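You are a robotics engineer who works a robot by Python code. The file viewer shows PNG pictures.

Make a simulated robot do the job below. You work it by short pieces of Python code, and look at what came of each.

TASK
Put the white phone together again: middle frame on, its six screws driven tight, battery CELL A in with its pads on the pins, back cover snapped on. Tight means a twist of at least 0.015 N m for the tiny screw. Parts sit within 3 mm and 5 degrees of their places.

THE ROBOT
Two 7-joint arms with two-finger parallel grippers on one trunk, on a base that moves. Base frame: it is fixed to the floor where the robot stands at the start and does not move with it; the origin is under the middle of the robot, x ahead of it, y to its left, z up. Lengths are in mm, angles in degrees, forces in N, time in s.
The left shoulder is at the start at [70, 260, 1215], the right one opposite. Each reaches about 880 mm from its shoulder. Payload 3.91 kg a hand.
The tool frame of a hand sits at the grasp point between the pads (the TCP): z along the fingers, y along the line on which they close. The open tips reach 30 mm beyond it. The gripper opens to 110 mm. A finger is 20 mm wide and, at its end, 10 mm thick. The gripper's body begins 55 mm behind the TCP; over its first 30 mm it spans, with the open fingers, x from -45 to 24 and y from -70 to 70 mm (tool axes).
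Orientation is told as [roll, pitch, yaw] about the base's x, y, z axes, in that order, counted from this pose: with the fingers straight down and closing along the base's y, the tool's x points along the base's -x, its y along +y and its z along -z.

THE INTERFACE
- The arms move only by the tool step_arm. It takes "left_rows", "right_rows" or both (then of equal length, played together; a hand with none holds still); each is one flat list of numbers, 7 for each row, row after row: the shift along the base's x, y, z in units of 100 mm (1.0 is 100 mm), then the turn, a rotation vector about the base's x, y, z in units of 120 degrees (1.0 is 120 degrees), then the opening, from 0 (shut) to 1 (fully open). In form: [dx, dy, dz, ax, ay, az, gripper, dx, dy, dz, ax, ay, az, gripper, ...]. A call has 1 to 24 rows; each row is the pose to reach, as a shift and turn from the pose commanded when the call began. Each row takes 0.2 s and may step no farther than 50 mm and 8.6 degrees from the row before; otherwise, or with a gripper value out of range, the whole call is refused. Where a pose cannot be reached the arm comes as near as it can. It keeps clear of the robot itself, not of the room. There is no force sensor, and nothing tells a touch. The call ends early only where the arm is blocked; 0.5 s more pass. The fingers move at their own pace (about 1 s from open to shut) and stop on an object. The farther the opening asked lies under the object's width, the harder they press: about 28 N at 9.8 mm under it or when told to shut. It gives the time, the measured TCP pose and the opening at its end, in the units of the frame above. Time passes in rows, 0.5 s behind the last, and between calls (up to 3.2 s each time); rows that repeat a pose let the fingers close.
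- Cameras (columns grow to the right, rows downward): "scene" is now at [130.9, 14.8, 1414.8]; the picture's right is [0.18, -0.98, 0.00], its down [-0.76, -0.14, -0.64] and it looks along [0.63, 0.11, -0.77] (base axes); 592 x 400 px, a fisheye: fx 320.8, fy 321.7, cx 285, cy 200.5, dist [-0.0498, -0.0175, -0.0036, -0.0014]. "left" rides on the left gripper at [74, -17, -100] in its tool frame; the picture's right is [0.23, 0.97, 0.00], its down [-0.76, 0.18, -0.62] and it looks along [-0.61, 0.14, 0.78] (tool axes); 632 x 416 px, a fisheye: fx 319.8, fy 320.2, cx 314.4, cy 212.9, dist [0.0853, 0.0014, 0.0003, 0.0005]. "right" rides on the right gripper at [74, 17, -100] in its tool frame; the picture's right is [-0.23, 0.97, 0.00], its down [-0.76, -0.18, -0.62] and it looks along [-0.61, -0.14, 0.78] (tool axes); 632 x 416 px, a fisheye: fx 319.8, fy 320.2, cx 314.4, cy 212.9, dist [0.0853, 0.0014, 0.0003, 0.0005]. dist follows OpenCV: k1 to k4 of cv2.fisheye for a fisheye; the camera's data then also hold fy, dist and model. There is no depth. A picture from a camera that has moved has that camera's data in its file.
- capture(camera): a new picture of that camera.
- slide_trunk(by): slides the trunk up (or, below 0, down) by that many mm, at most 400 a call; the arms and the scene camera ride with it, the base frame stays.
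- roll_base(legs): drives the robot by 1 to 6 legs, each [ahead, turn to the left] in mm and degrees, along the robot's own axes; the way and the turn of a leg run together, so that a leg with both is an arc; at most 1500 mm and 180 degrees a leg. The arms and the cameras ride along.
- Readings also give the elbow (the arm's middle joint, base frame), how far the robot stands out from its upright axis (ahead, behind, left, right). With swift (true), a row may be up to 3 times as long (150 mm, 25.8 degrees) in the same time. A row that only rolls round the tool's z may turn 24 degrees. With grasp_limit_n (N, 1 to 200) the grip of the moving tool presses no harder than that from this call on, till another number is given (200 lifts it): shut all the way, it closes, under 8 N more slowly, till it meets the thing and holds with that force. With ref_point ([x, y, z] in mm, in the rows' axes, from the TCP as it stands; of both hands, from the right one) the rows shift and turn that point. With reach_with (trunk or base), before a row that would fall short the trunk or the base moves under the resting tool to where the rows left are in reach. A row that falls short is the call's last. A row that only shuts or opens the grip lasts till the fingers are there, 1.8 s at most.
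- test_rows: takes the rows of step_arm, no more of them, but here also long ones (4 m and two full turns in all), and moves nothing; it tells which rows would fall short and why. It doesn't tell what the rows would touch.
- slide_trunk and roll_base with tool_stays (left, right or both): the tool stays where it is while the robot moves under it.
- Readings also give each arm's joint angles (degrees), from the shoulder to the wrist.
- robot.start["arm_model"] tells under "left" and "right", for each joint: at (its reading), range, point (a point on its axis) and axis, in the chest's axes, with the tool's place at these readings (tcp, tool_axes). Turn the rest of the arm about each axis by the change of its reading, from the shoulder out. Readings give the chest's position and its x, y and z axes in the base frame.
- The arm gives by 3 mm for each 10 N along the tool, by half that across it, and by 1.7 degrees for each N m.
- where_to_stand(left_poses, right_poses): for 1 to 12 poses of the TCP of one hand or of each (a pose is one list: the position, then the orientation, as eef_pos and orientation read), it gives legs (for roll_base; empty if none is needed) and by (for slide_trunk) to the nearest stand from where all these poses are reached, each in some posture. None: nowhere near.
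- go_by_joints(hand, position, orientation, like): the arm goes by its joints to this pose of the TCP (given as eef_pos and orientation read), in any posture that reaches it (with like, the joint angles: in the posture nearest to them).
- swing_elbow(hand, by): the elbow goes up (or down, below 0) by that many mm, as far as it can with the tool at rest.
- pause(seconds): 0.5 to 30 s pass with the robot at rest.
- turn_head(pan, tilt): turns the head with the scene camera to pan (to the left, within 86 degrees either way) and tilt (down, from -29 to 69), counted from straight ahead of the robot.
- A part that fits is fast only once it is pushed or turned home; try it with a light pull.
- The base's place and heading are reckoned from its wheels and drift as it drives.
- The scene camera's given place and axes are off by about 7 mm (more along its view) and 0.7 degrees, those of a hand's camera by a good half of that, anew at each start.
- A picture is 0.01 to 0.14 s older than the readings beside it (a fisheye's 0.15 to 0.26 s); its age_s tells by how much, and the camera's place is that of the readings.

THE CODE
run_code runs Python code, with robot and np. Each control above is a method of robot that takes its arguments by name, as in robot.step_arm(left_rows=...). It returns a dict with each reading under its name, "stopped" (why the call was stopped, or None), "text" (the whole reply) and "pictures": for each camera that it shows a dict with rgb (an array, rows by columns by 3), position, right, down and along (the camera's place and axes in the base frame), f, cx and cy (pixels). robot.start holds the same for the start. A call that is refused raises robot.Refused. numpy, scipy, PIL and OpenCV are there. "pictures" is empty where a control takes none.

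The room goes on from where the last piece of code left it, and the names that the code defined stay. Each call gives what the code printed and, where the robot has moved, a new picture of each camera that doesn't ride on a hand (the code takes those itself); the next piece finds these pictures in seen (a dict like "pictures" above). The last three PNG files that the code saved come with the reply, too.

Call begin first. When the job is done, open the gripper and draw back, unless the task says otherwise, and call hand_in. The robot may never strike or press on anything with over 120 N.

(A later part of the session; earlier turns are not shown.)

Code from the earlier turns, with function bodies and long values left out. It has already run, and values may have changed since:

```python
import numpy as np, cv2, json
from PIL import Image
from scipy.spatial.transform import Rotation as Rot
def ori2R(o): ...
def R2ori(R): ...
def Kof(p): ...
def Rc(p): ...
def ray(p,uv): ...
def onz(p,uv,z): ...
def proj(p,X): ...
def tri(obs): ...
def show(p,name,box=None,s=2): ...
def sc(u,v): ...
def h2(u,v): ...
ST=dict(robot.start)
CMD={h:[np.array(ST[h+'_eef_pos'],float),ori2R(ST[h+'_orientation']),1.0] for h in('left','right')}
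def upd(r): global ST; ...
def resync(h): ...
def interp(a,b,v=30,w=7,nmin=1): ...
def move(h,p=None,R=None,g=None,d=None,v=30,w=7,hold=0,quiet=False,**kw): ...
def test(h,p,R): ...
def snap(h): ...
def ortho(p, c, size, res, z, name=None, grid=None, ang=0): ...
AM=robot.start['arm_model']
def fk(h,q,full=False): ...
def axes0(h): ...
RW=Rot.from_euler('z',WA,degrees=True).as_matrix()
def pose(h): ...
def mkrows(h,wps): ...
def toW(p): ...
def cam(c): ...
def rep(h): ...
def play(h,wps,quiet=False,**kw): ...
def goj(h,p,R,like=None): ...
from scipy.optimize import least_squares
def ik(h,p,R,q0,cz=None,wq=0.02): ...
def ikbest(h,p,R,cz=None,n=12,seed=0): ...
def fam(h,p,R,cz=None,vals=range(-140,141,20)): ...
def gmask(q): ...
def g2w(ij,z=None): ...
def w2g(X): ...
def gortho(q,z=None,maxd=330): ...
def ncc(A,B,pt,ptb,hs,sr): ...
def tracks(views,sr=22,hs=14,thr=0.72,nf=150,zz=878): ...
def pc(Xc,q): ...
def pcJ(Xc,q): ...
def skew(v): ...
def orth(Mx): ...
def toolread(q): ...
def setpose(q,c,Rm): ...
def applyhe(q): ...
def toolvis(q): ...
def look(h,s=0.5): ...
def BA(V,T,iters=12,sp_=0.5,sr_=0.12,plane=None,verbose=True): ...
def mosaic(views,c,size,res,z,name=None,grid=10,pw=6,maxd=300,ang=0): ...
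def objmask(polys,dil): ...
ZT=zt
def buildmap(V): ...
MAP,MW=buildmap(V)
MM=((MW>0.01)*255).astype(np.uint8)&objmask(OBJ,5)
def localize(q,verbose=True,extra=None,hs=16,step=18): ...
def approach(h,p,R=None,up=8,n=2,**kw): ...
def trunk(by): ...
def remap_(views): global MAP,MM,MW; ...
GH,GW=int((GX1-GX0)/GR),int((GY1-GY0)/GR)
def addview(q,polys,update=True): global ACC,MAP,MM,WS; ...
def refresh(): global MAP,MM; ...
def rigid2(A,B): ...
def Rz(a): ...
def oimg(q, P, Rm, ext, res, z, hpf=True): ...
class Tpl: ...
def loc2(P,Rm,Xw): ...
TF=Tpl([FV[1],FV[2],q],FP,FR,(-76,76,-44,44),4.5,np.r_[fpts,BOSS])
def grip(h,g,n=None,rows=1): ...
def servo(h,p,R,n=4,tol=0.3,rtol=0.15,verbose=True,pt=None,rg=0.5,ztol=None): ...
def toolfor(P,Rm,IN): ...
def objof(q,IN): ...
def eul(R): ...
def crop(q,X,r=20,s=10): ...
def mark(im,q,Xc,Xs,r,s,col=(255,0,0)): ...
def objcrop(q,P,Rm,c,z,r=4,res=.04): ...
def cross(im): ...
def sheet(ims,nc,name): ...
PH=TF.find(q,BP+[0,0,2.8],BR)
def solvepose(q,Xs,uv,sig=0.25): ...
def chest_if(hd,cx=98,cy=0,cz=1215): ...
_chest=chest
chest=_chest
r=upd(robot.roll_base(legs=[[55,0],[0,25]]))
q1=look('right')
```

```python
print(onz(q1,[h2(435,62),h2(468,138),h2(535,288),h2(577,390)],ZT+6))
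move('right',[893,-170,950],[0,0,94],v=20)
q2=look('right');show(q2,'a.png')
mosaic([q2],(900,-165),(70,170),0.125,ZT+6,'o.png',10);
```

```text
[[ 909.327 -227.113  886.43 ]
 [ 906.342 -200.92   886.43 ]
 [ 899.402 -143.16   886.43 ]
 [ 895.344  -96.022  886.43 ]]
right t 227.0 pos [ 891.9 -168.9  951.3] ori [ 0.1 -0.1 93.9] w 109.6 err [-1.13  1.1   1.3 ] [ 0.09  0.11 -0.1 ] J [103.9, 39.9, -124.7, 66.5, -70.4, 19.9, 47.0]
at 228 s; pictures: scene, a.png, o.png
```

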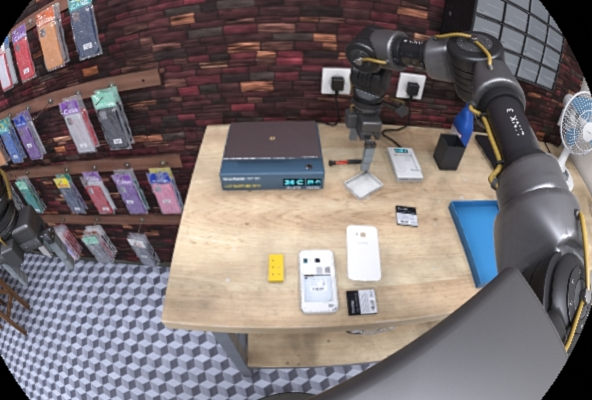

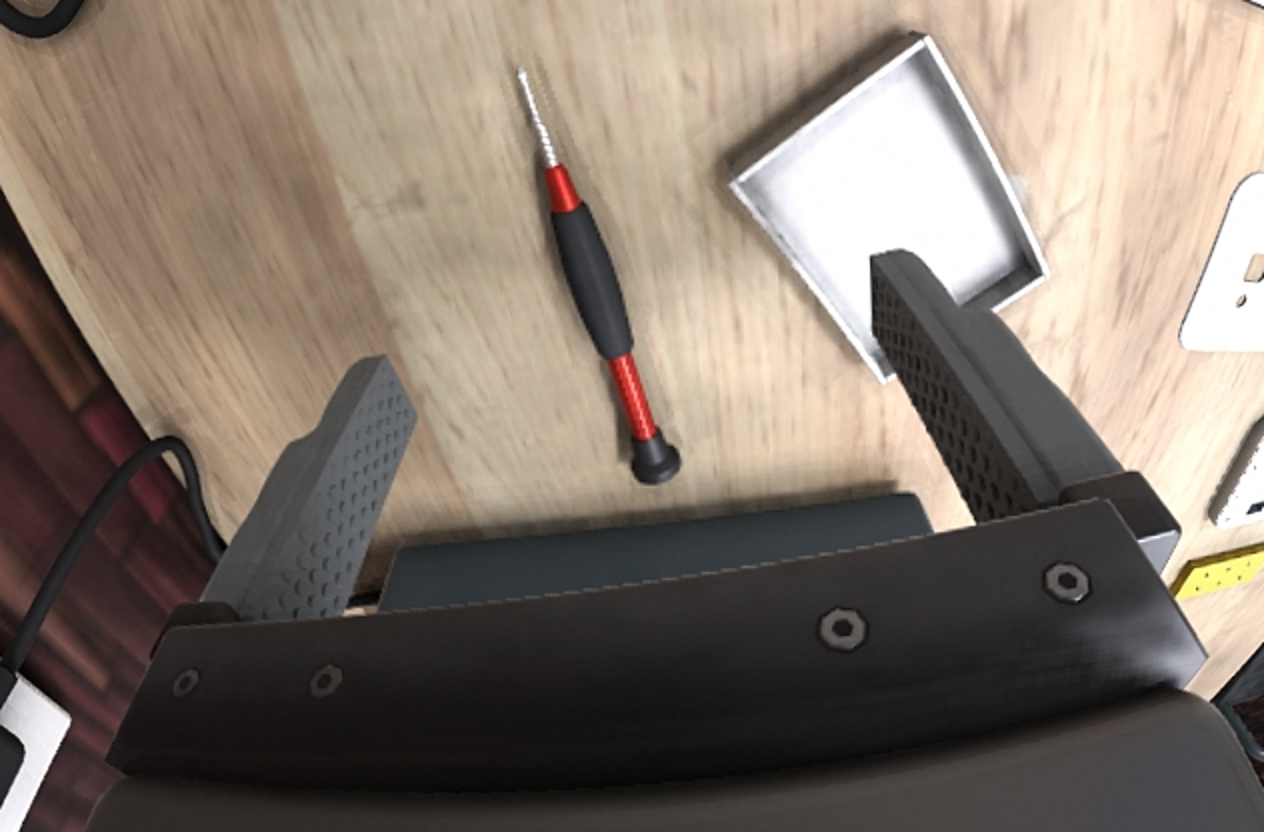

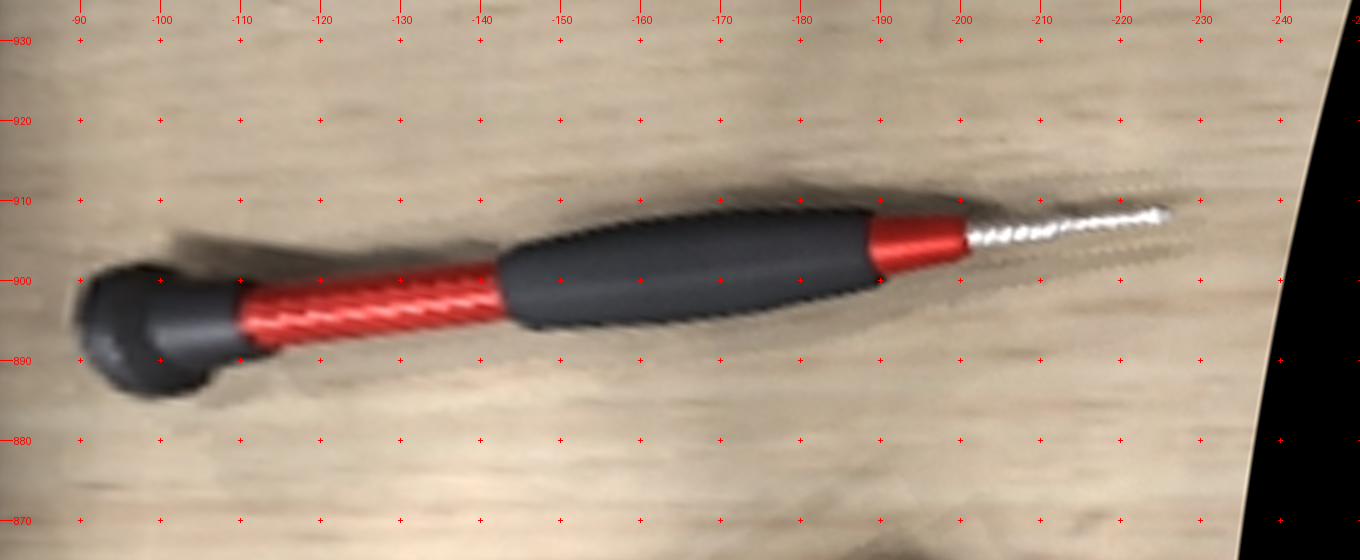

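```python
DRV0=dict(tip=np.array([908.2,-226.5]),yaw=96.3)
move('right',[904,-188.7,935],[0,0,96.3],g=30/110,v=12,hold=3)
q=look('right');tp,_=toolread(q);print(tp-CMD['right'][0])
move('right',[904,-188.7,918]-(tp-CMD['right'][0])*.7,v=8)
q=look('right');print(toolread(q)[0]);show(q,'a.png');mosaic([q],(900,-165),(70,170),0.125,ZT+6,'o.png',10);
```

```text
right t 229.2 pos [ 904.5 -189.6  936.5] ori [ 0.   0.  96.3] w 74.5 err [ 0.54 -0.87  1.5 ] [-0.  0.  0.] J [103.0, 39.7, -129.1, 62.9, -66.5, 22.6, 42.4]
[ 0.051 -1.089  1.167]
right t 231.2 pos [ 903.9 -187.9  917.5] ori [ 0.1  0.  96.3] w 30.0 err [-0.08  0.08  0.32] [-0.01  0.1   0.  ] J [99.9, 39.7, -126.0, 61.2, -67.0, 20.7, 41.2]
[ 903.411 -188.348  917.477]
at 232 s; pictures: scene, a.png, o.png
```

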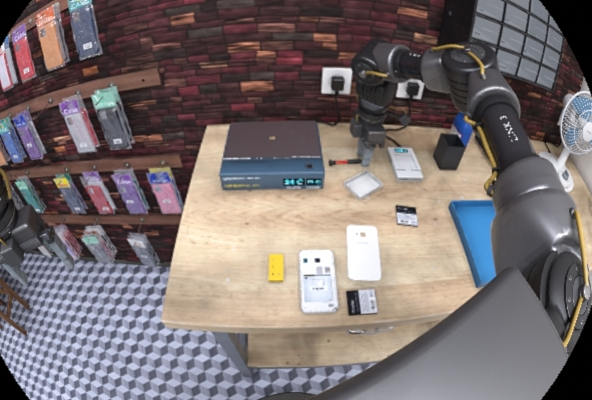

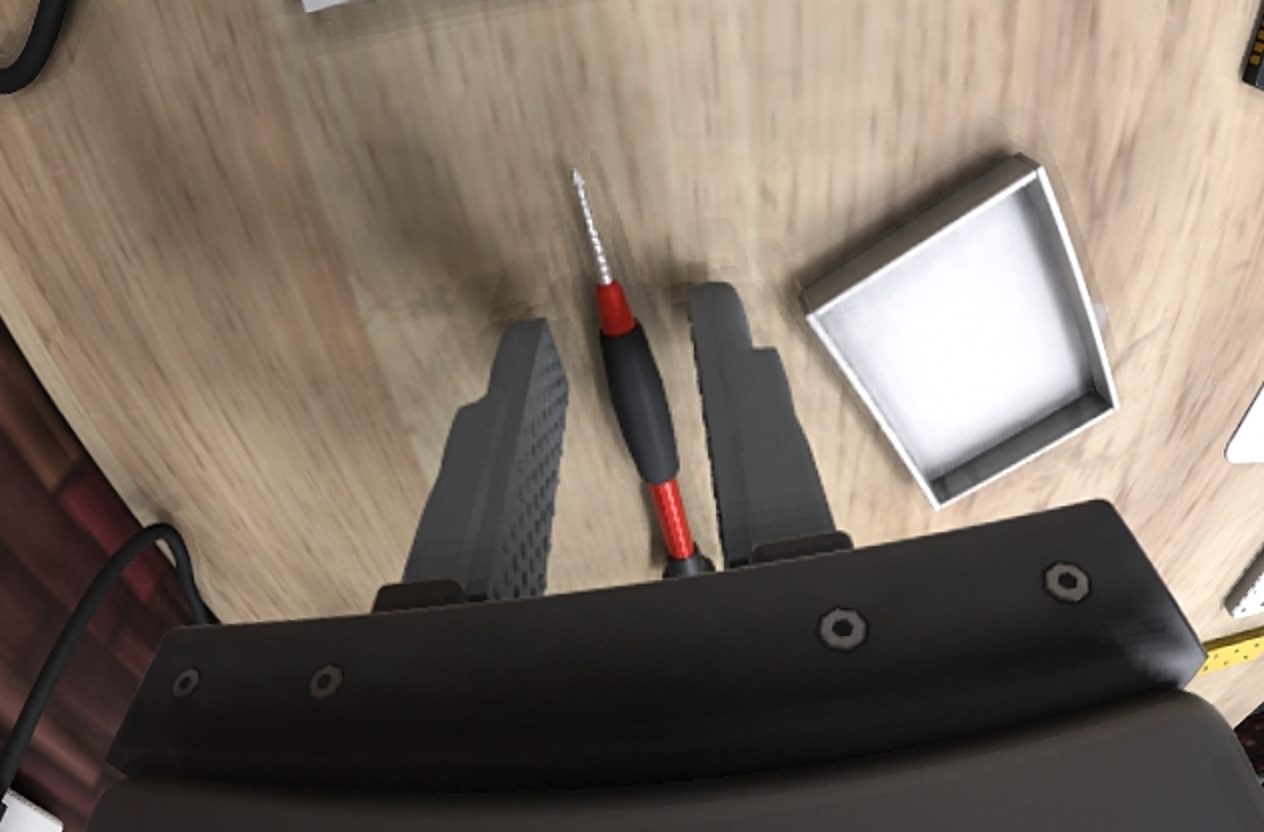

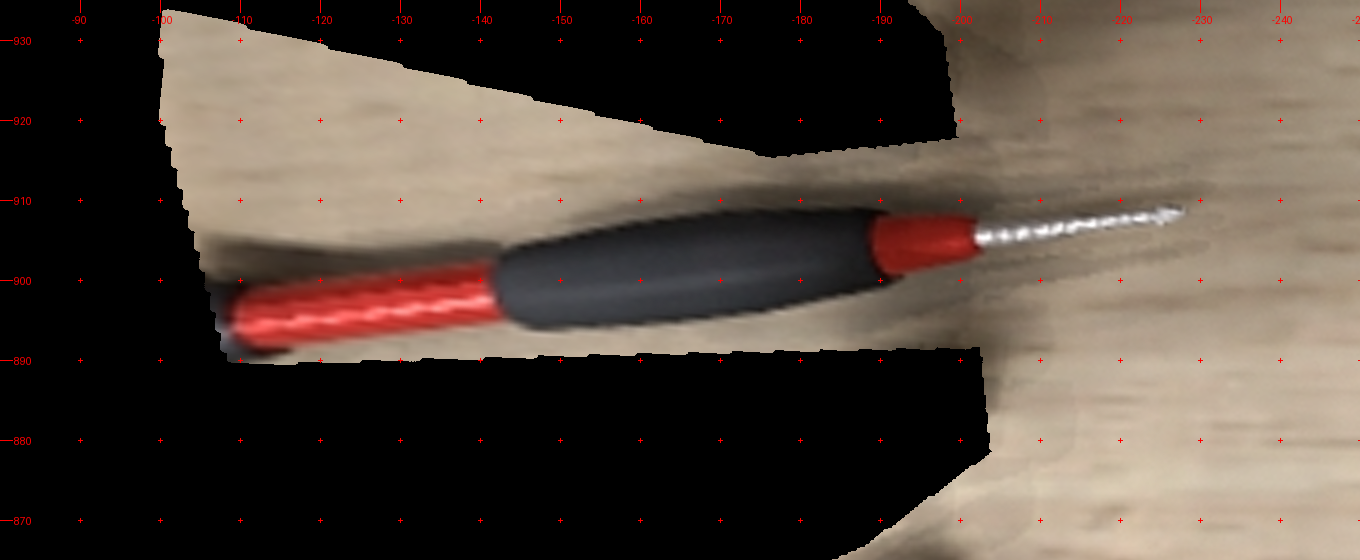

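```python
QD=q
move('right',d=[0.3,0,-5.9],v=3)
q=look('right');print(toolread(q)[0]);DRV0['cmd']=[CMD['right'][0].copy(),CMD['right'][1].copy()];DRV0['read']=toolread(q);DRV0['pic']=q
grip('right',0,20,rows=3);q=look('right');DRV0['pic2']=q
move('right',d=[0,0,30],v=8);q2=look('right')
sheet([cv2.resize(x['rgb'][40:320,200:420],None,fx=3,fy=3,interpolation=cv2.INTER_CUBIC) for x in(q,q2)],2,'a.png')
```

```text
right t 232.4 pos [ 903.4 -188.1  912.2] ori [ 0.1  0.  96.3] w 30.0 err [-0.82 -0.16  0.92] [-0.01  0.1   0.  ] J [99.3, 39.7, -126.0, 61.1, -66.5, 20.5, 41.2]
[ 903.491 -187.908  912.556]
right t 234.5 pos [ 903.2 -188.3  911.1] ori [ 0.1  0.  96.3] w 9.6 err [-1.03 -0.39 -0.18] [-0.01  0.1   0.  ] J [99.2, 39.7, -125.9, 61.0, -66.5, 20.4, 41.2]
right t 236.3 pos [ 904.  -189.5  942.9] ori [ 0.1  0.  96.3] w 9.6 err [-0.23 -1.52  1.62] [-0.01  0.1   0.  ] J [102.5, 39.9, -125.8, 61.4, -69.7, 21.5, 40.2]
at 237 s; pictures: scene, a.png
```

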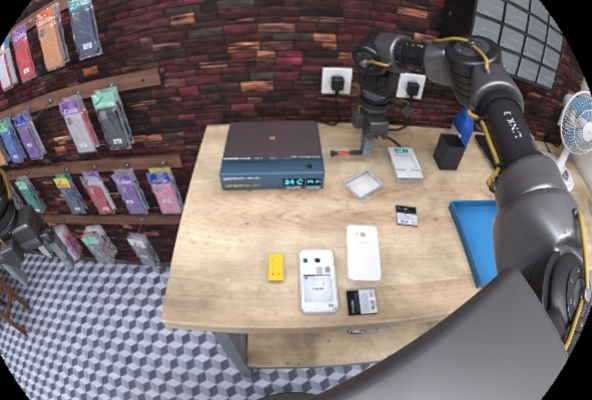

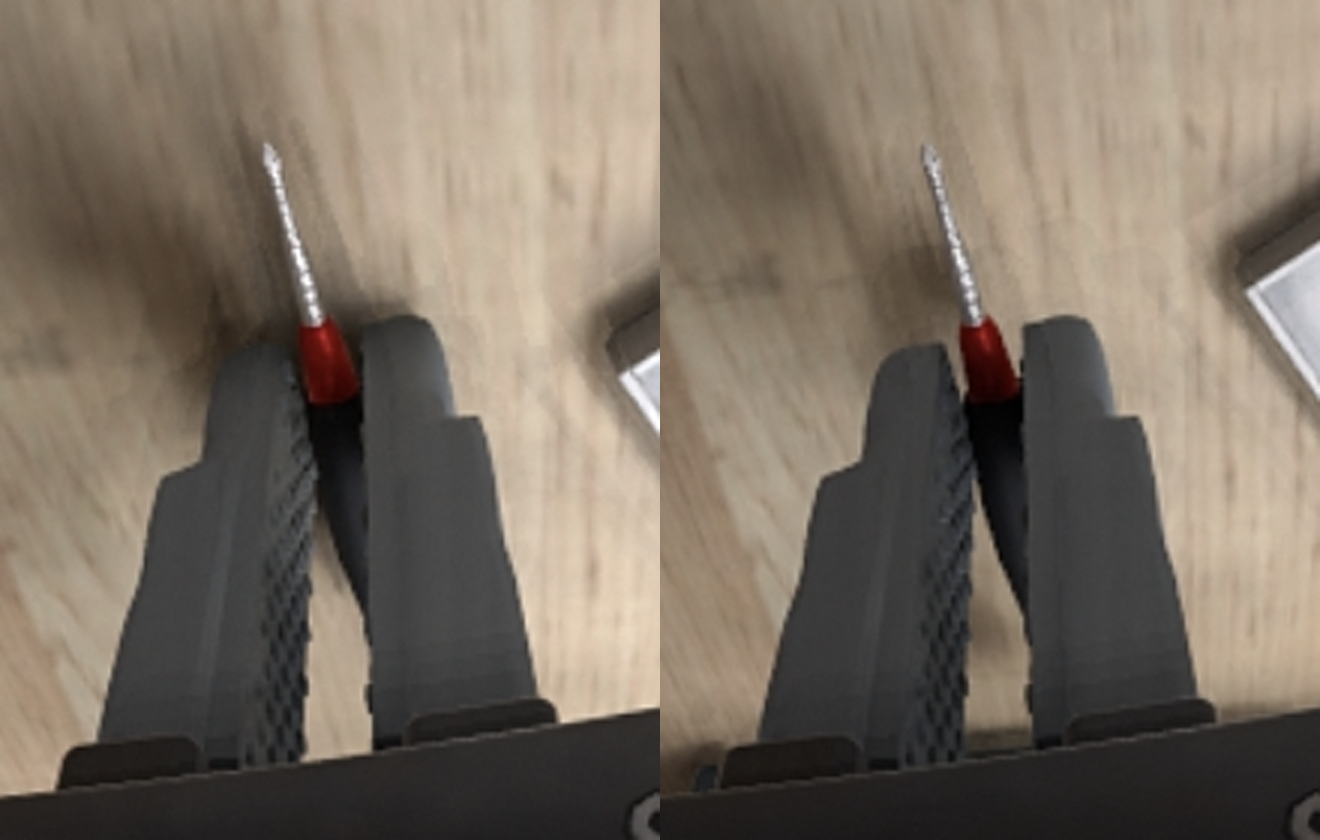

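```python
move('right',d=[0,0,80],v=20)
move('right',[740,-150,1050],v=30)
def Rx(a): return Rot.from_euler('x',a,degrees=True).as_matrix()
def Ry(a): return Rot.from_euler('y',a,degrees=True).as_matrix()
def mg(h,q):
    rg=np.array(AM[h]['range']);return np.min(np.minimum(q-rg[:,0],rg[:,1]-q)[:6])
def drvpose(tipw,yaw,T=np.array([22.6,0,82.]),d=np.array([np.sin(np.radians(20)),0,np.cos(np.radians(20))])):
    R=ori2R([0,0,yaw]);R=R@Ry(-20);return np.array(tipw)-R@T,R
print(drvpose([0,0,0],180)[1]@[np.sin(np.radians(20)),0,np.cos(np.radians(20))])
def ik6(h,p,R,q0):
    c,Rch=chest();pl=Rch.T@(np.array(p)-c);Rl=Rch.T@R
    rg=np.array(AM[h]['range']);mid=rg.mean(1);hw=(rg[:,1]-rg[:,0])/2
    def f(q):
        a,b=fk(h,q);return np.r_[a-pl,3*Rot.from_matrix(b@Rl.T).as_rotvec(degrees=True),0.7*(((q-mid)/hw)**6)[:6]]
    s=least_squares(f,q0,method='lm',max_nfev=300);return s.x,np.linalg.norm(s.fun[:6])
for cx,hd,cz in((98,0,1215),(98,-15,1215),(60,-10,1215),(60,-15,1260),(98,-22,1215)):
    chest=lambda: chest_if(hd,cx=cx,cz=cz)
    out=[]
    for tipw in([506,-16],[509,-71],[625,-17],[621,-71],[594,40]):
        qs=[]
        for yaw in(0,90,180,270):
            p_,R_=drvpose([*tipw,887],yaw);qq,e=ik6('left',p_,R_,np.array([110,5,-120,100,-58,15,yaw-180.]));qs.append(qq)
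        qs=np.array(qs);out.append((round(min(mg('left',x) for x in qs)),round(qs[:,1].min()),round(qs[:,4].min())))
    print(cx,hd,cz,out)
    fam('right',[520,-43,897],ori2R([0,-80,0]),vals=range(-120,61,30))
chest=_chest
```

```text
right t 238.0 pos [ 905.8 -188.  1022.6] ori [ 0.1  0.  96.3] w 9.6 err [ 1.54 -0.01  1.32] [-0.01  0.1   0.  ] J [110.7, 38.8, -125.9, 60.1, -78.4, 25.1, 36.7]
right t 239.7 pos [ 737.5 -149.4 1050.5] ori [-0.2  0.2 96.3] w 9.6 err [-2.5   0.64  0.5 ] [-0.18 -0.22  0.  ] J [126.1, 49.4, -125.6, 113.6, -74.9, 17.8, 77.3]
[ 0. -0. -1.]
98 0 1215 [(2, -21, -72), (-6, -29, -77), (-3, -26, -76), (-15, -38, -72), (8, -15, -71)]
   [ -7.  -3. -60. 120.  65. -17. -30.] mg 19 el [ 137. -215.  840.]
   [-28. -24. -30. 121.  22. -13. -37.] mg -1 el [ 31. -93. 903.]
98 -15 1215 [(9, -6, -66), (10, -13, -68), (14, -5, -70), (10, -13, -72), (15, 3, -69)]
   [  67.   -6. -120.  113.  -37. -116.  149.] mg -1 el [ 442. -292. 1056.]
   [ 17.  -2. -90. 109.  85. -30. -18.] mg -1 el [ 216. -255.  855.]
   [ -7.  -9. -60. 112.  49. -20. -27.] mg 14 el [  89. -177.  847.]
60 -10 1215 [(12, -11, -68), (5, -18, -72), (10, -13, -73), (-1, -24, -76), (14, -3, -70)]
   [  70.   -2. -120.  111.  -34. -113.  149.] mg 2 el [ 434. -289. 1071.]
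   [  0.  -7. -60. 110.  56. -23. -24.] mg 16 el [ 112. -199.  843.]
   [-21. -28. -30. 112.  17. -16. -37.] mg -5 el [ 26. -64. 900.]
60 -15 1260 [(16, -6, -68), (10, -13, -70), (12, -6, -72), (8, -15, -74), (14, 3, -70)]
   [  65.   -9. -120.   98.  -57. -109.  170.] mg 6 el [ 398. -270. 1087.]
   [ 21.  -1. -90.  95.  77. -32.  -1.] mg 7 el [ 198. -268.  907.]
   [ -1.  -7. -60.  99.  48. -18. -15.] mg 16 el [  91. -200.  888.]
   [-19. -26. -30. 102.  13. -10. -32.] mg -3 el [ 25. -75. 936.]
98 -22 1215 [(2, -2, -66), (10, -5, -66), (14, 5, -70), (14, -3, -70), (7, 12, -69)]
   [  68.  -12. -120.  108.  -43. -110.  154.] mg 5 el [ 413. -292. 1065.]
   [ 17.  -5. -90. 105.  76. -32. -14.] mg 8 el [ 188. -251.  856.]
   [ -8. -12. -60. 108.  42. -21. -27.] mg 11 el [  71. -156.  852.]
at 240 s; pictures: scene
```

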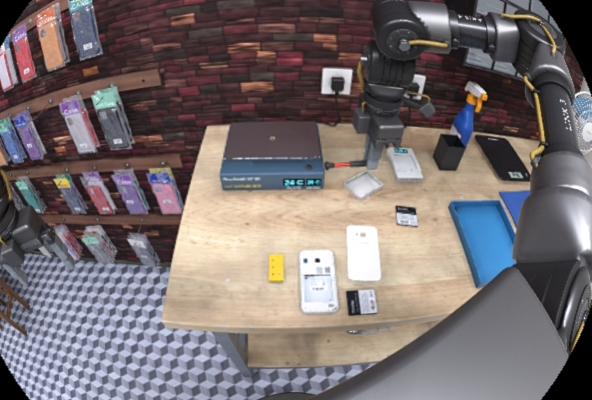

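```python
r=upd(robot.roll_base(legs=[[0,-24.3],[-72,0],[0,-18]]));print(r['text'])
upd(robot.turn_head(pan=15,tilt=52))
upd(robot.pause(seconds=1.5));resync('left');resync('right');rep('left');rep('right');print(chest())
```

```text
time: 243.7
left_eef_pos: [504.7, 341.3, 1077.9]
left_orientation: [0.1, -0.2, -174.0]
left_width: 109.7
left_joint angles: [129.8, 34.7, -124.5, 120.5, -65.4, 22.9, -9.2]
left_elbow: [358.8, 520.7, 1415.5]
right_eef_pos: [584.1, -289.3, 1050.5]
right_orientation: [0.0, 0.1, 78.2]
right_width: 9.6
right_joint angles: [125.9, 49.5, -125.3, 113.4, -75.0, 17.9, 77.1]
right_elbow: [426.7, -462.3, 1361.0]
trunk travel left (down, up): [-731.0, 209.0]
robot x, y, heading: [77.1, 32.7, 6.1]
stands out: [560.0, 284.0, 534.0, 612.0]
chest position: [75.5, 34.0, 1222.4]
chest axes: [[0.9944, 0.106, -0.0003], [-0.106, 0.9944, -0.0005], [0.0003, 0.0005, 1.0]]
head pan, tilt: [-24.9, 48.0]
left t 246.7 pos [ 598.9  106.7 1078.3] ori [  0.1  -0.2 161.9] w 109.7 err [0. 0. 0.] [0. 0. 0.] J [129.8, 34.7, -124.5, 120.5, -65.4, 22.9, -9.2]
right t 246.7 pos [ 416.3 -503.3 1051. ] ori [-0.1  0.1 54. ] w 9.6 err [0. 0. 0.] [0. 0. 0.] J [125.9, 49.5, -125.3, 113.4, -75.0, 17.9, 77.1]
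(array([  82.843,    0.299, 1220.8  ]), array([[ 0.951,  0.309,  0.   ],
       [-0.309,  0.951, -0.   ],
       [-0.   ,  0.   ,  1.   ]]))
at 247 s; pictures: scene
```

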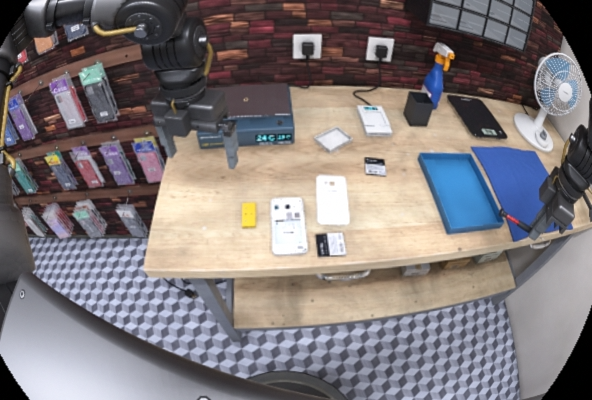

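```python
TW=np.zeros(3)
def pose(h): return RW.T@np.array(ST[h+'_eef_pos'],float)+TW,RW.T@ori2R(ST[h+'_orientation'])
def toW(p):
    p=dict(p)
    for k in('position','right','down','along'): p[k]=RW.T@np.array(p[k],float)
    p['position']=p['position']+TW
    return p
def chest(): return RW.T@np.array(ST['chest position'])+TW,RW.T@np.array(ST['chest axes']).T
_chest=chest
def goj(h,p,R,like=None):
    R=ori2R(R) if np.ndim(R)==1 else R
    kw={} if like is None else {'like':[float(x) for x in like]}
    r=upd(robot.go_by_joints(hand=h,position=[float(x) for x in RW@(np.array(p,float)-TW)],orientation=[float(x) for x in R2ori(RW@R)],**kw))
    if r['stopped']: print(r['text'])
    resync(h);rep(h);return r
def localize(q,verbose=True,extra=None,hs=16,step=18,srs=(14,4)):
    for rnd,sr in enumerate(srs):
        hp,mk=gortho(q)
        if extra is not None: mk=mk&extra
        E=cv2.erode(mk&MM,np.ones((2*hs+3,2*hs+3),np.uint8),borderValue=0)
        Xs=[];uv=[]
        for y in range(0,GH,step):
            for x in range(0,GW,step):
                if E[y,x]:
                    m=ncc(MAP,hp,(x,y),(x,y),hs,sr)
                    if m and m[1]>.6: Xs.append((x,y));uv.append(m[0])
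        if len(Xs)<8: print('localize failed',len(Xs));q['loc']=False;return None
        Xs=np.array(Xs,float);uv=np.array(uv)
        if sr>20:
            Mx,inl=cv2.estimateAffinePartial2D(Xs,uv,ransacReprojThreshold=3);Xs=Xs[inl[:,0]>0];uv=uv[inl[:,0]>0]
        Xs=g2w(Xs);uv=proj(q,g2w(uv));c,Rm,e,cov=solvepose(q,Xs,uv);setpose(q,c,Rm)
    p,R=toolvis(q);q['loc']=True;q['ninl']=int((e<.4).sum())
    if verbose or q['ninl']<20:
        tp,tR=toolread(q)
        print('loc',q['cam'],'n',len(e),'inl',int((e<.4).sum()),'med %.2f'%np.median(e),'tcp',np.round(p,2),'ori',np.round(R2ori(R),2),'vs read',np.round(p-tp,2))
    return p,R
def rereg(qs):
    global RW,TW
    a=np.mean([Rot.from_matrix(toolvis(q)[1]@toolread(q)[1].T).as_rotvec(degrees=True)[2] for q in qs])
    t=np.mean([toolvis(q)[0]-Rz(a)@toolread(q)[0] for q in qs],0)
    RW=RW@Rz(-a);TW=Rz(a)@TW+t
    for h in CMD: CMD[h][0]=Rz(a)@CMD[h][0]+t;CMD[h][1]=Rz(a)@CMD[h][1]
    print('rereg',a,t)
qs=[]
for p_,o_ in [([590,60,990],[0,0,180]),([590,-20,970],[0,0,180]),([580,-40,970],[0,0,140]),([590,20,970],[0,10,210])]:
    move('left',p_,o_,quiet=True);q=look('left');localize(q,srs=(40,10,4));qs.append(q)
rereg(qs);TF.find(qs[1],*PH)
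```

```text
loc left n 352 inl 340 med 0.10 tcp [591.54  56.88 989.9 ] ori [ -0.24  -0.19 179.85] vs read [-0.42 -1.07  0.06]
loc left n 333 inl 320 med 0.09 tcp [590.25 -23.59 969.53] ori [ -0.26  -0.17 179.83] vs read [-0.28 -1.44  0.89]
loc left n 287 inl 268 med 0.11 tcp [579.52 -43.21 969.95] ori [  0.05  -0.1  139.76] vs read [-0.6  -0.53  1.13]
loc left n 335 inl 313 med 0.13 tcp [590.43  16.13 970.2 ] ori [  -0.12    9.71 -150.04] vs read [-0.63 -0.59  1.01]
rereg -0.11088875381791172 [-0.487  0.231  0.775]
obj n 27 med 0.23 P [564.97 -43.23 883.23] ang [ 0.    0.   -0.07]
at 256 s; pictures: scene
```

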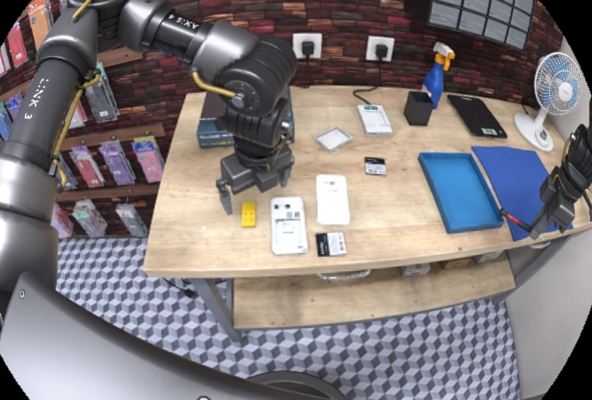

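```python
move('left',[600,60,1080],[0,0,162],v=30)
move('right',[520,-330,1050],[0,-20,72],v=30)
move('right',[590,-215,1010],[0,-45,72],v=25)
qr=look('right');localize(qr);show(qr,'a.png')
```

```text
left t 258.0 pos [ 600.9   57.7 1081.4] ori [  0.1   0.  161.7] w 109.7 err [ 0.86 -2.33  1.38] [-0.1   0.03 -0.31] J [127.4, 28.4, -121.4, 116.4, -64.8, 23.8, -5.8]
right t 259.9 pos [ 519.6 -331.2 1048.7] ori [  0.2 -20.   72.2] w 9.6 err [-0.37 -1.22 -1.32] [0.06 0.18 0.26] J [114.2, 35.8, -113.2, 107.6, -55.8, 22.0, 76.2]
right t 261.7 pos [ 589.5 -216.9 1009.2] ori [ -0.1 -45.   72.1] w 9.6 err [-0.45 -1.94 -0.82] [-0.02 -0.07  0.02] J [95.0, 30.7, -104.0, 98.5, -34.8, 17.6, 75.4]
loc right n 58 inl 57 med 0.07 tcp [ 589.83 -216.9  1008.98] ori [ -0.14 -45.02  72.18] vs read [-0.31 -0.06 -0.54]
at 262 s; pictures: scene, a.png
```

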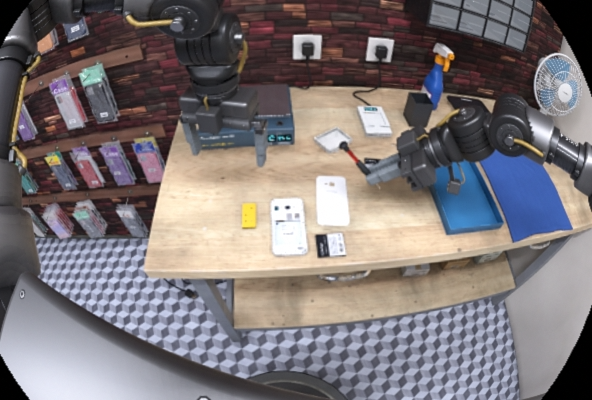

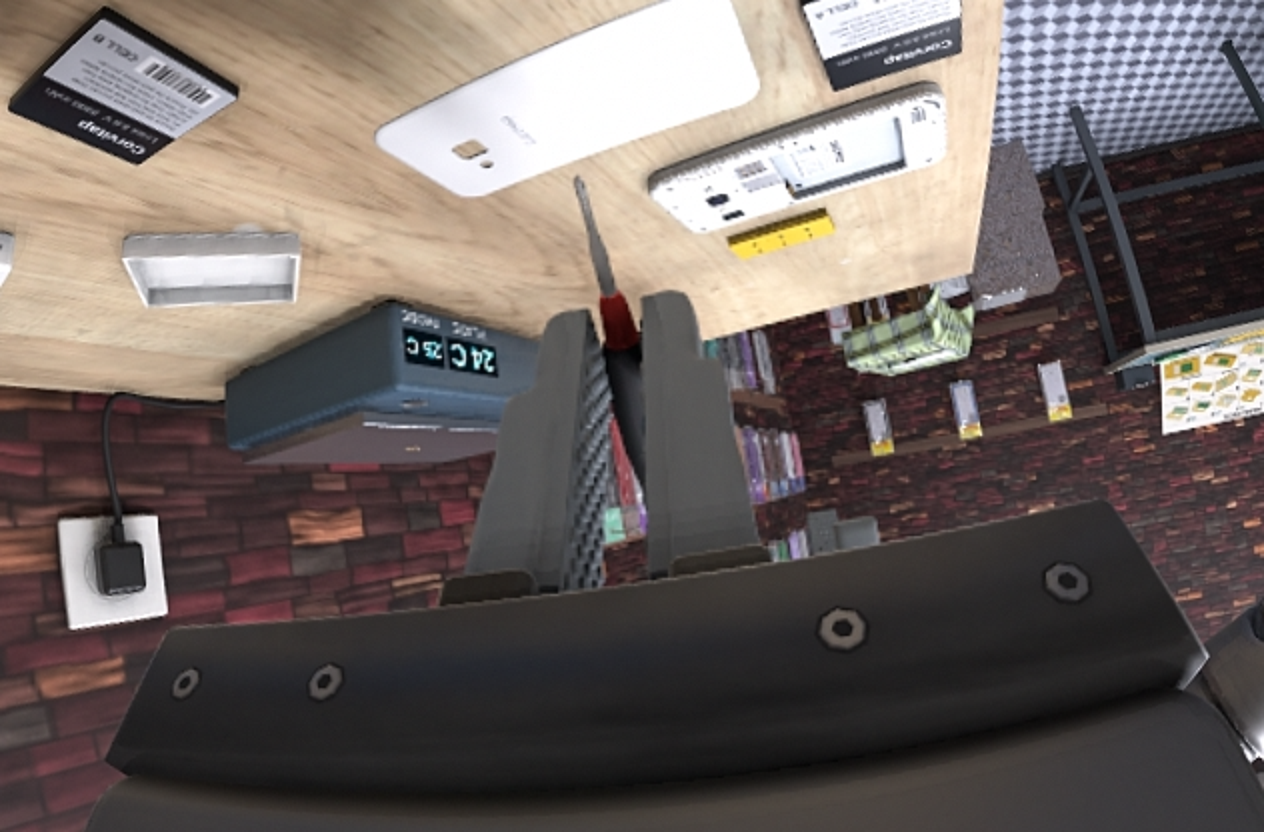

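```python
pr,Rr_=toolvis(qr)
tipR=np.array([39.6,0,26.]);dR=np.array([np.cos(np.radians(1.6)),0,np.sin(np.radians(1.6))])
dW=Rr_@dR;tipW=pr+Rr_@tipR
fW=Rz(-18)@[1,0,0];fW=fW-dW*(fW@dW);fW/=np.linalg.norm(fW)
RL=np.c_[fW,np.cross(dW,fW),dW]@Ry(-20)
G=tipW-66*dW;pL=G-RL@[0,0,20]
print(G,pL,R2ori(RL),ik6('left',pL,RL,np.array(ST['left_joint angles'])),ik6('left',pL-100*dW,RL,np.array(ST['left_joint angles'])))
move('left',pL-110*dW,RL,g=.6,v=20,grasp_limit_n=200)
ql=look('left');show(ql,'a.png');qr=look('right');show(qr,'b.png')
```

```text
[ 600.823 -182.901 1010.561] [ 611.282 -172.716 1024.231] [ 45.141 -14.305 148.055] (array([ 93.789,  15.127, -99.184,  72.529, -52.672,  44.483, -26.313]), np.float64(0.00013806223108656207)) (array([ 103.12 ,   23.48 , -102.039,   78.028,  -54.032,   52.538,  -25.399]), np.float64(0.00018518030698256888))
left t 264.5 pos [ 635.3 -102.9 1104.5] ori [ 45.  -14.2 148.1] w 66.1 err [ 0.86 -2.07  0.3 ] [ 0.06 -0.16 -0.  ] J [107.4, 24.0, -109.7, 80.4, -44.1, 55.4, -19.5]
at 266 s; pictures: scene, a.png, b.png
```

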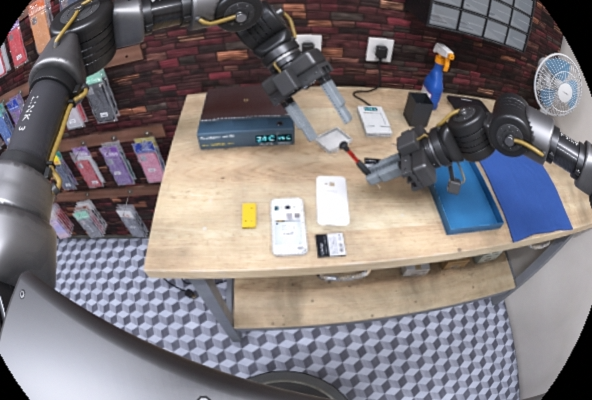

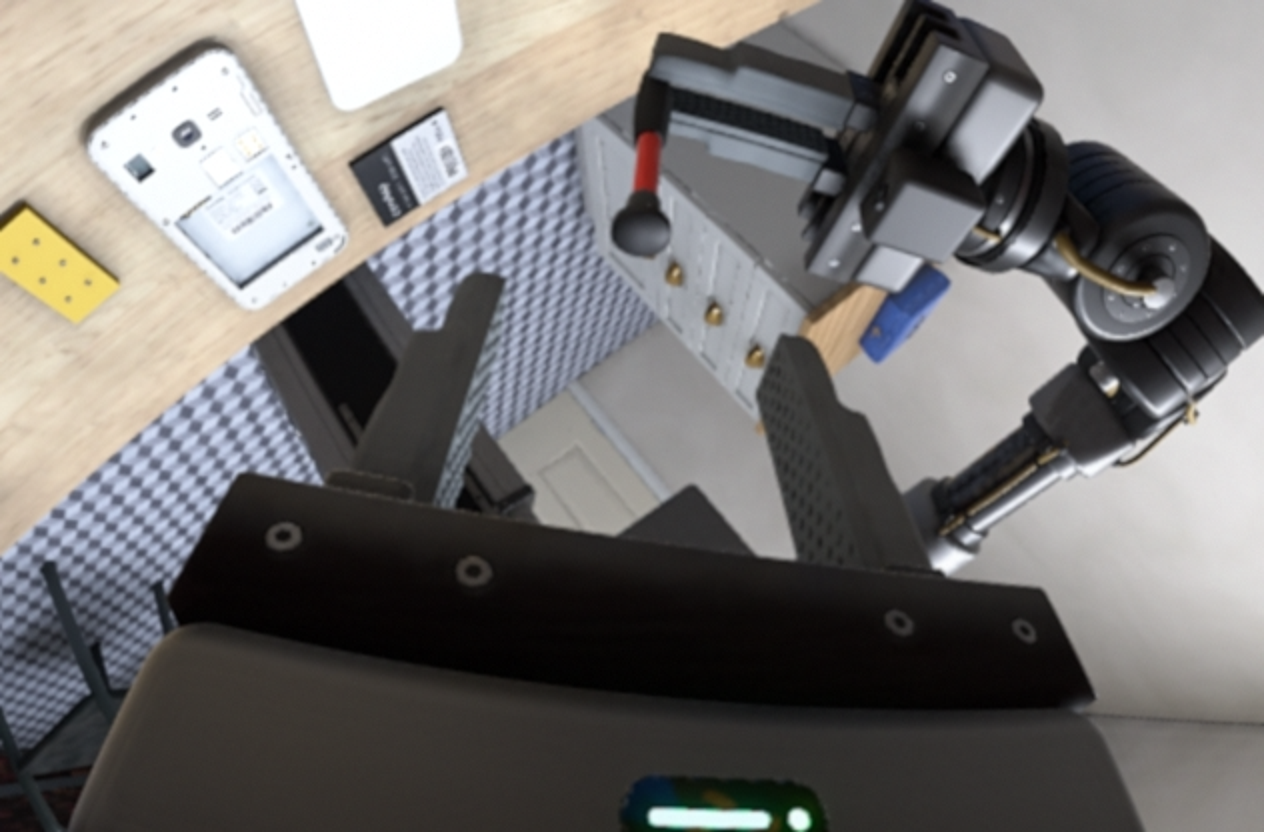

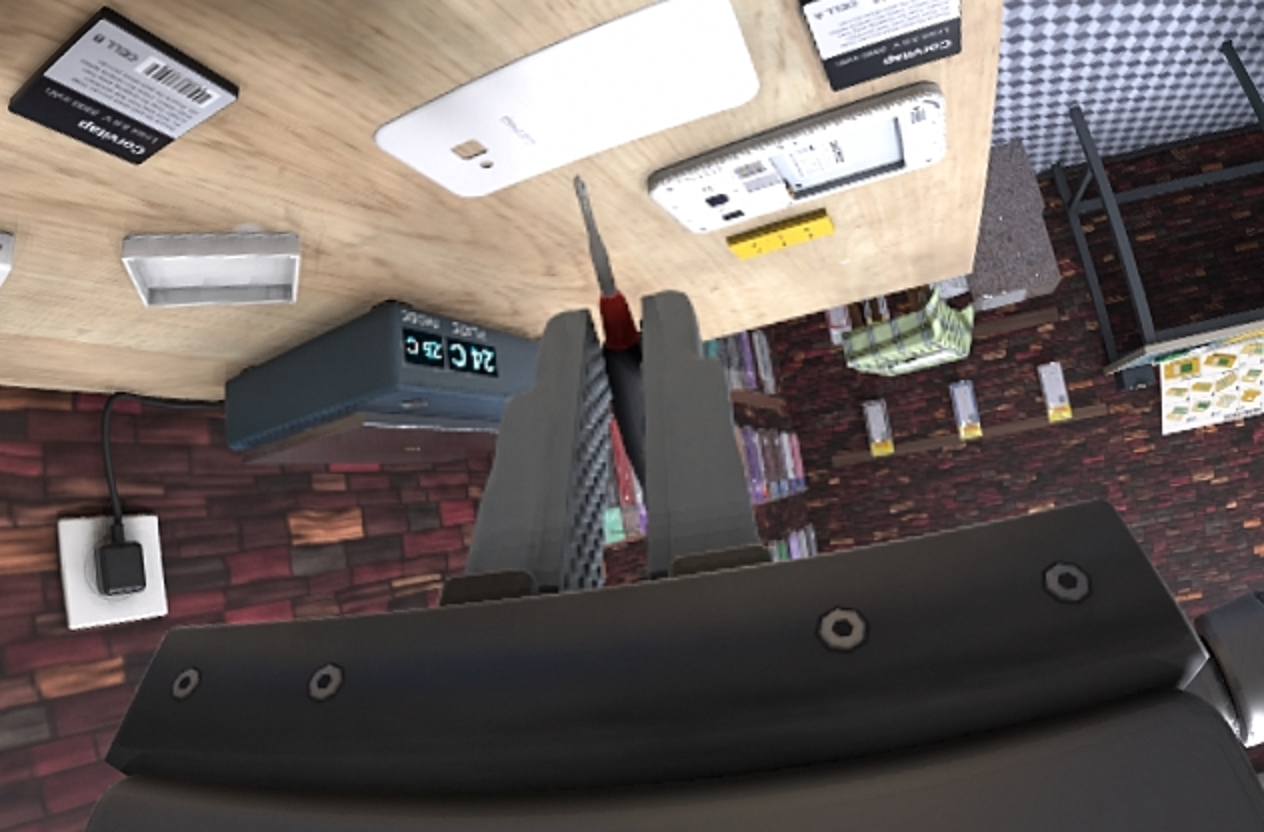

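```python
localize(ql);localize(qr)
def overlay(q,pts,name,box,s=5,lines=None):
    im=cv2.resize(q['rgb'][box[1]:box[3],box[0]:box[2]],None,fx=s,fy=s,interpolation=cv2.INTER_CUBIC)
    for u in proj(q,pts): cv2.circle(im,(int((u[0]-box[0]+.5)*s),int((u[1]-box[1]+.5)*s)),2,(0,255,0),-1)
    if name: Image.fromarray(im).save(name)
    return im
pr,Rr_=toolvis(qr);dW=Rr_@dR;tipW=pr+Rr_@tipR
pts=[tipW-s_*dW for s_ in(0,26,38,50,60,70,83,100,115,125,130)]
overlay(ql,pts,'a.png',(270,0,450,150),6);overlay(qr,pts,'b.png',(250,70,370,290),4);
```

```text
loc left n 16 inl 13 med 0.10 tcp [ 635.76 -102.6  1102.42] ori [ 45.13 -14.2  148.01] vs read [0.22 0.01 0.52]
loc right n 57 inl 56 med 0.06 tcp [ 589.68 -217.17 1009.26] ori [ -0.06 -45.03  72.16] vs read [-0.54 -0.29 -0.25]
at 266 s; pictures: a.png, b.png
```

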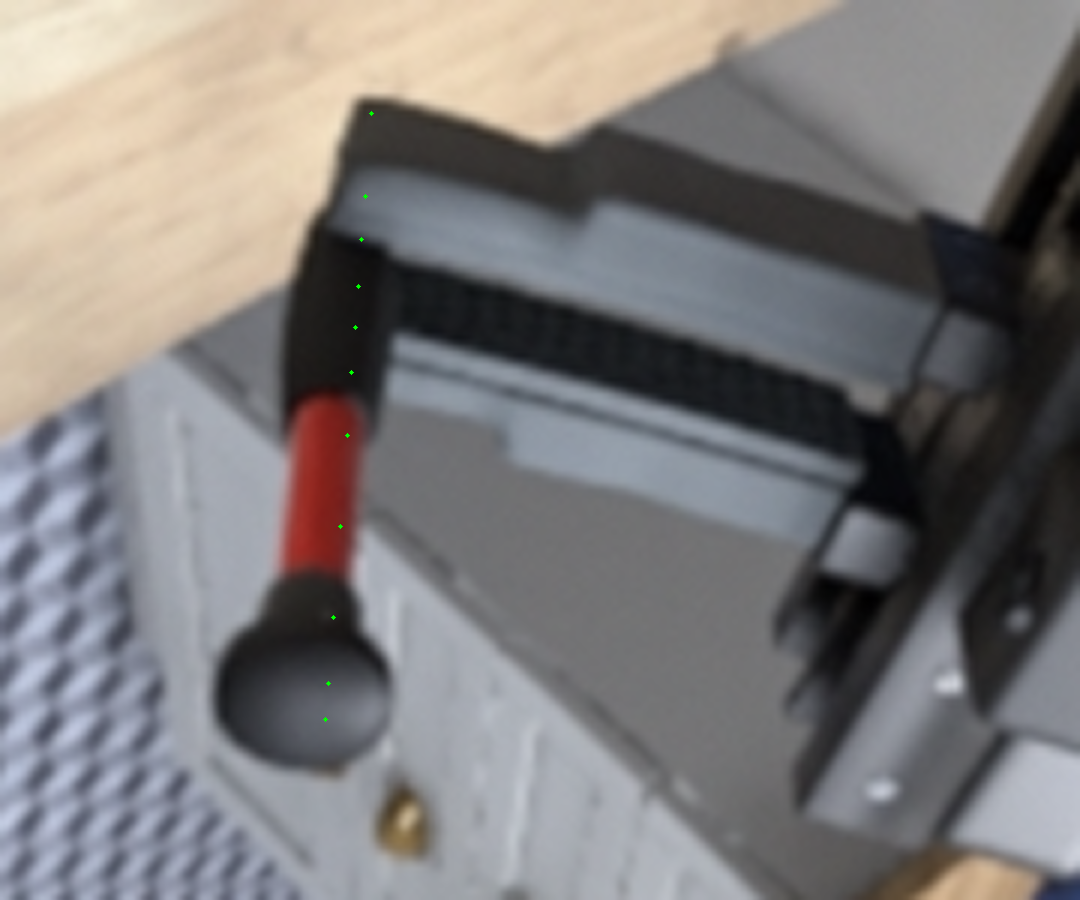

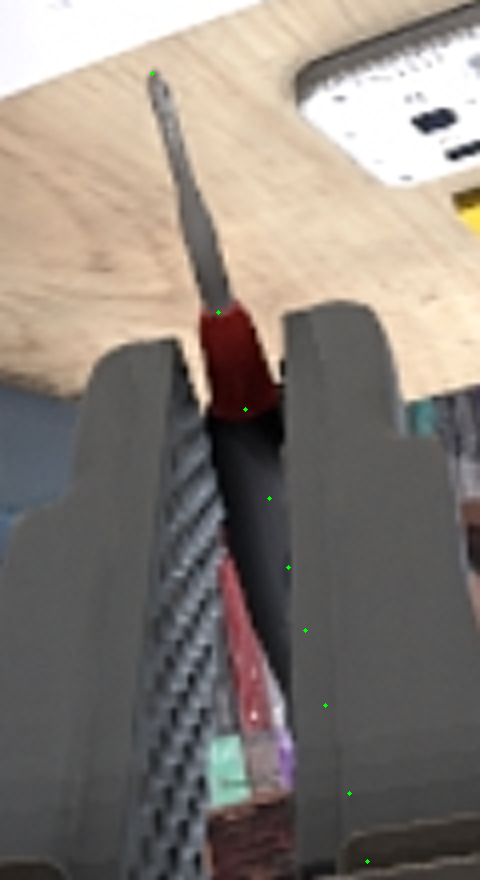

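```python
tipR=np.array([39.6,0,28.2]);tipW=pr+Rr_@tipR
G=tipW-65.5*dW;pL=G-RL@[0,0,20]
off=CMD['left'][0]-toolvis(ql)[0];print(off)
move('left',pL-45*dW+off,RL,g=.32,v=12,hold=2)
move('left',pL-12*dW+off,RL,v=8)
ql=look('left');localize(ql);qr=look('right');localize(qr)
pl_,Rl_=toolvis(ql);print(Rl_.T@(G-pl_))
a=overlay(ql,[tipW-s_*dW for s_ in(0,26,38,50,60,70,83,100,115,125,130)]+[pl_+Rl_@[0,0,z] for z in(30,20,0)],None,(230,40,430,280),4)
b=overlay(qr,[G],None,(210,60,410,300),4);sheet([a,b],2,'a.png')
```

```text
[-1.36   1.817  1.755]
left t 267.2 pos [ 621.1 -144.2 1056.7] ori [ 45.2 -14.2 148. ] w 35.0 err [ 1.47 -3.57 -0.39] [-0.1  -0.06 -0.05] J [101.6, 19.5, -108.5, 78.7, -41.5, 50.0, -18.5]
left t 268.6 pos [ 612.8 -163.  1032.1] ori [ 45.2 -14.2 148. ] w 35.0 err [ 0.15 -0.87 -1.  ] [-0.1  -0.06 -0.05] J [98.8, 16.7, -108.5, 76.9, -40.3, 47.8, -18.4]
loc left n 98 inl 86 med 0.12 tcp [ 613.72 -163.73 1032.61] ori [ 45.32 -14.16 148.02] vs read [ 0.28 -0.39  0.07]
loc right n 57 inl 57 med 0.07 tcp [ 589.72 -217.15 1009.18] ori [ -0.09 -45.02  72.18] vs read [-0.48 -0.22 -0.34]
[ 4.74  -0.888 32.137]
at 270 s; pictures: scene, a.png
```

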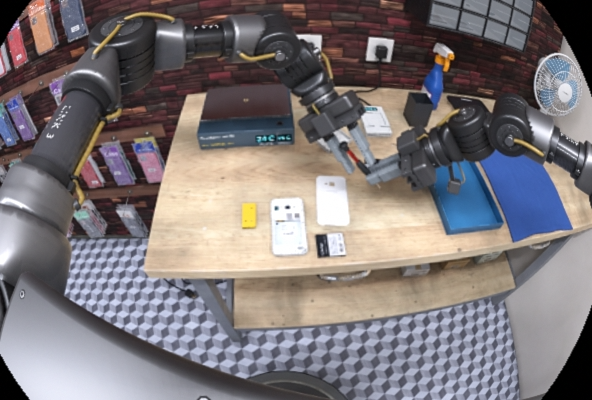

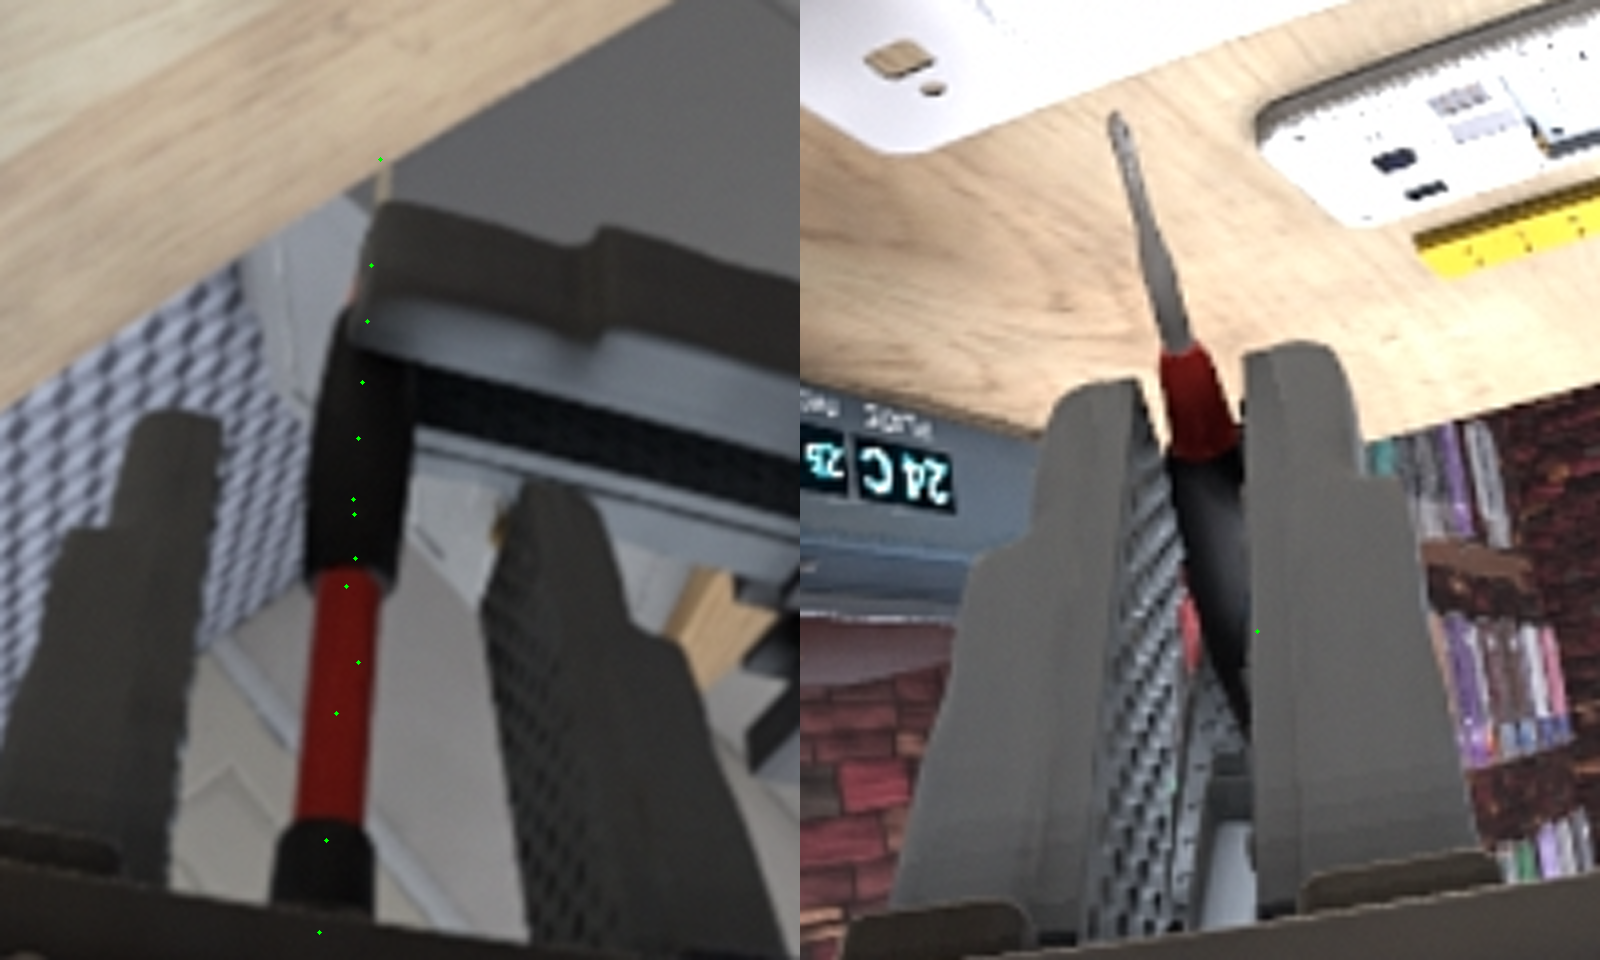

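```python
move('left',d=Rl_@[4.74,-0.6,12.1],v=4)
ql=look('left');localize(ql);pl_,Rl_=toolvis(ql);print(Rl_.T@(G-pl_))
grip('left',0,28,rows=3)
ql=look('left');localize(ql);qr=look('right');localize(qr);pl_,Rl_=toolvis(ql);print(Rl_.T@(G-pl_))
a=overlay(ql,[tipW-s_*dW for s_ in(0,26,38,50,60,70,83,100,115,125,130)],None,(230,40,430,280),4)
b=overlay(qr,[G,tipW],None,(210,60,410,300),4);sheet([a,b],2,'a.png')
HAND=dict(R=[CMD['right'][0].copy(),CMD['right'][1].copy()],L=[CMD['left'][0].copy(),CMD['left'][1].copy()],qr=qr,ql=ql)
```

```text
left t 270.8 pos [ 610.4 -172.3 1024. ] ori [ 45.2 -14.1 148. ] w 35.0 err [ 0.04 -1.89  0.72] [-0.16 -0.14 -0.05] J [97.8, 15.6, -108.5, 76.1, -39.9, 47.0, -18.5]
loc left n 105 inl 96 med 0.14 tcp [ 610.76 -172.   1023.22] ori [ 45.23 -14.1  148.04] vs read [-0.11 -0.39 -0.26]
[ 0.609 -0.737 19.958]
left t 272.5 pos [ 610.7 -172.2 1023.9] ori [ 45.2 -14.2 148.1] w 11.1 err [ 0.31 -1.79  0.62] [-0.1  -0.06  0.05] J [97.8, 15.5, -108.6, 76.0, -39.9, 47.0, -18.5]
loc left n 105 inl 97 med 0.13 tcp [ 611.11 -172.05 1022.78] ori [ 45.22 -14.16 148.06] vs read [-0.05 -0.48 -0.48]
loc right n 58 inl 57 med 0.05 tcp [ 589.63 -217.39 1009.38] ori [ -0.1  -45.01  72.17] vs read [-0.43 -0.26 -0.36]
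[ 0.202 -0.386 19.817]
at 274 s; pictures: scene, a.png
```

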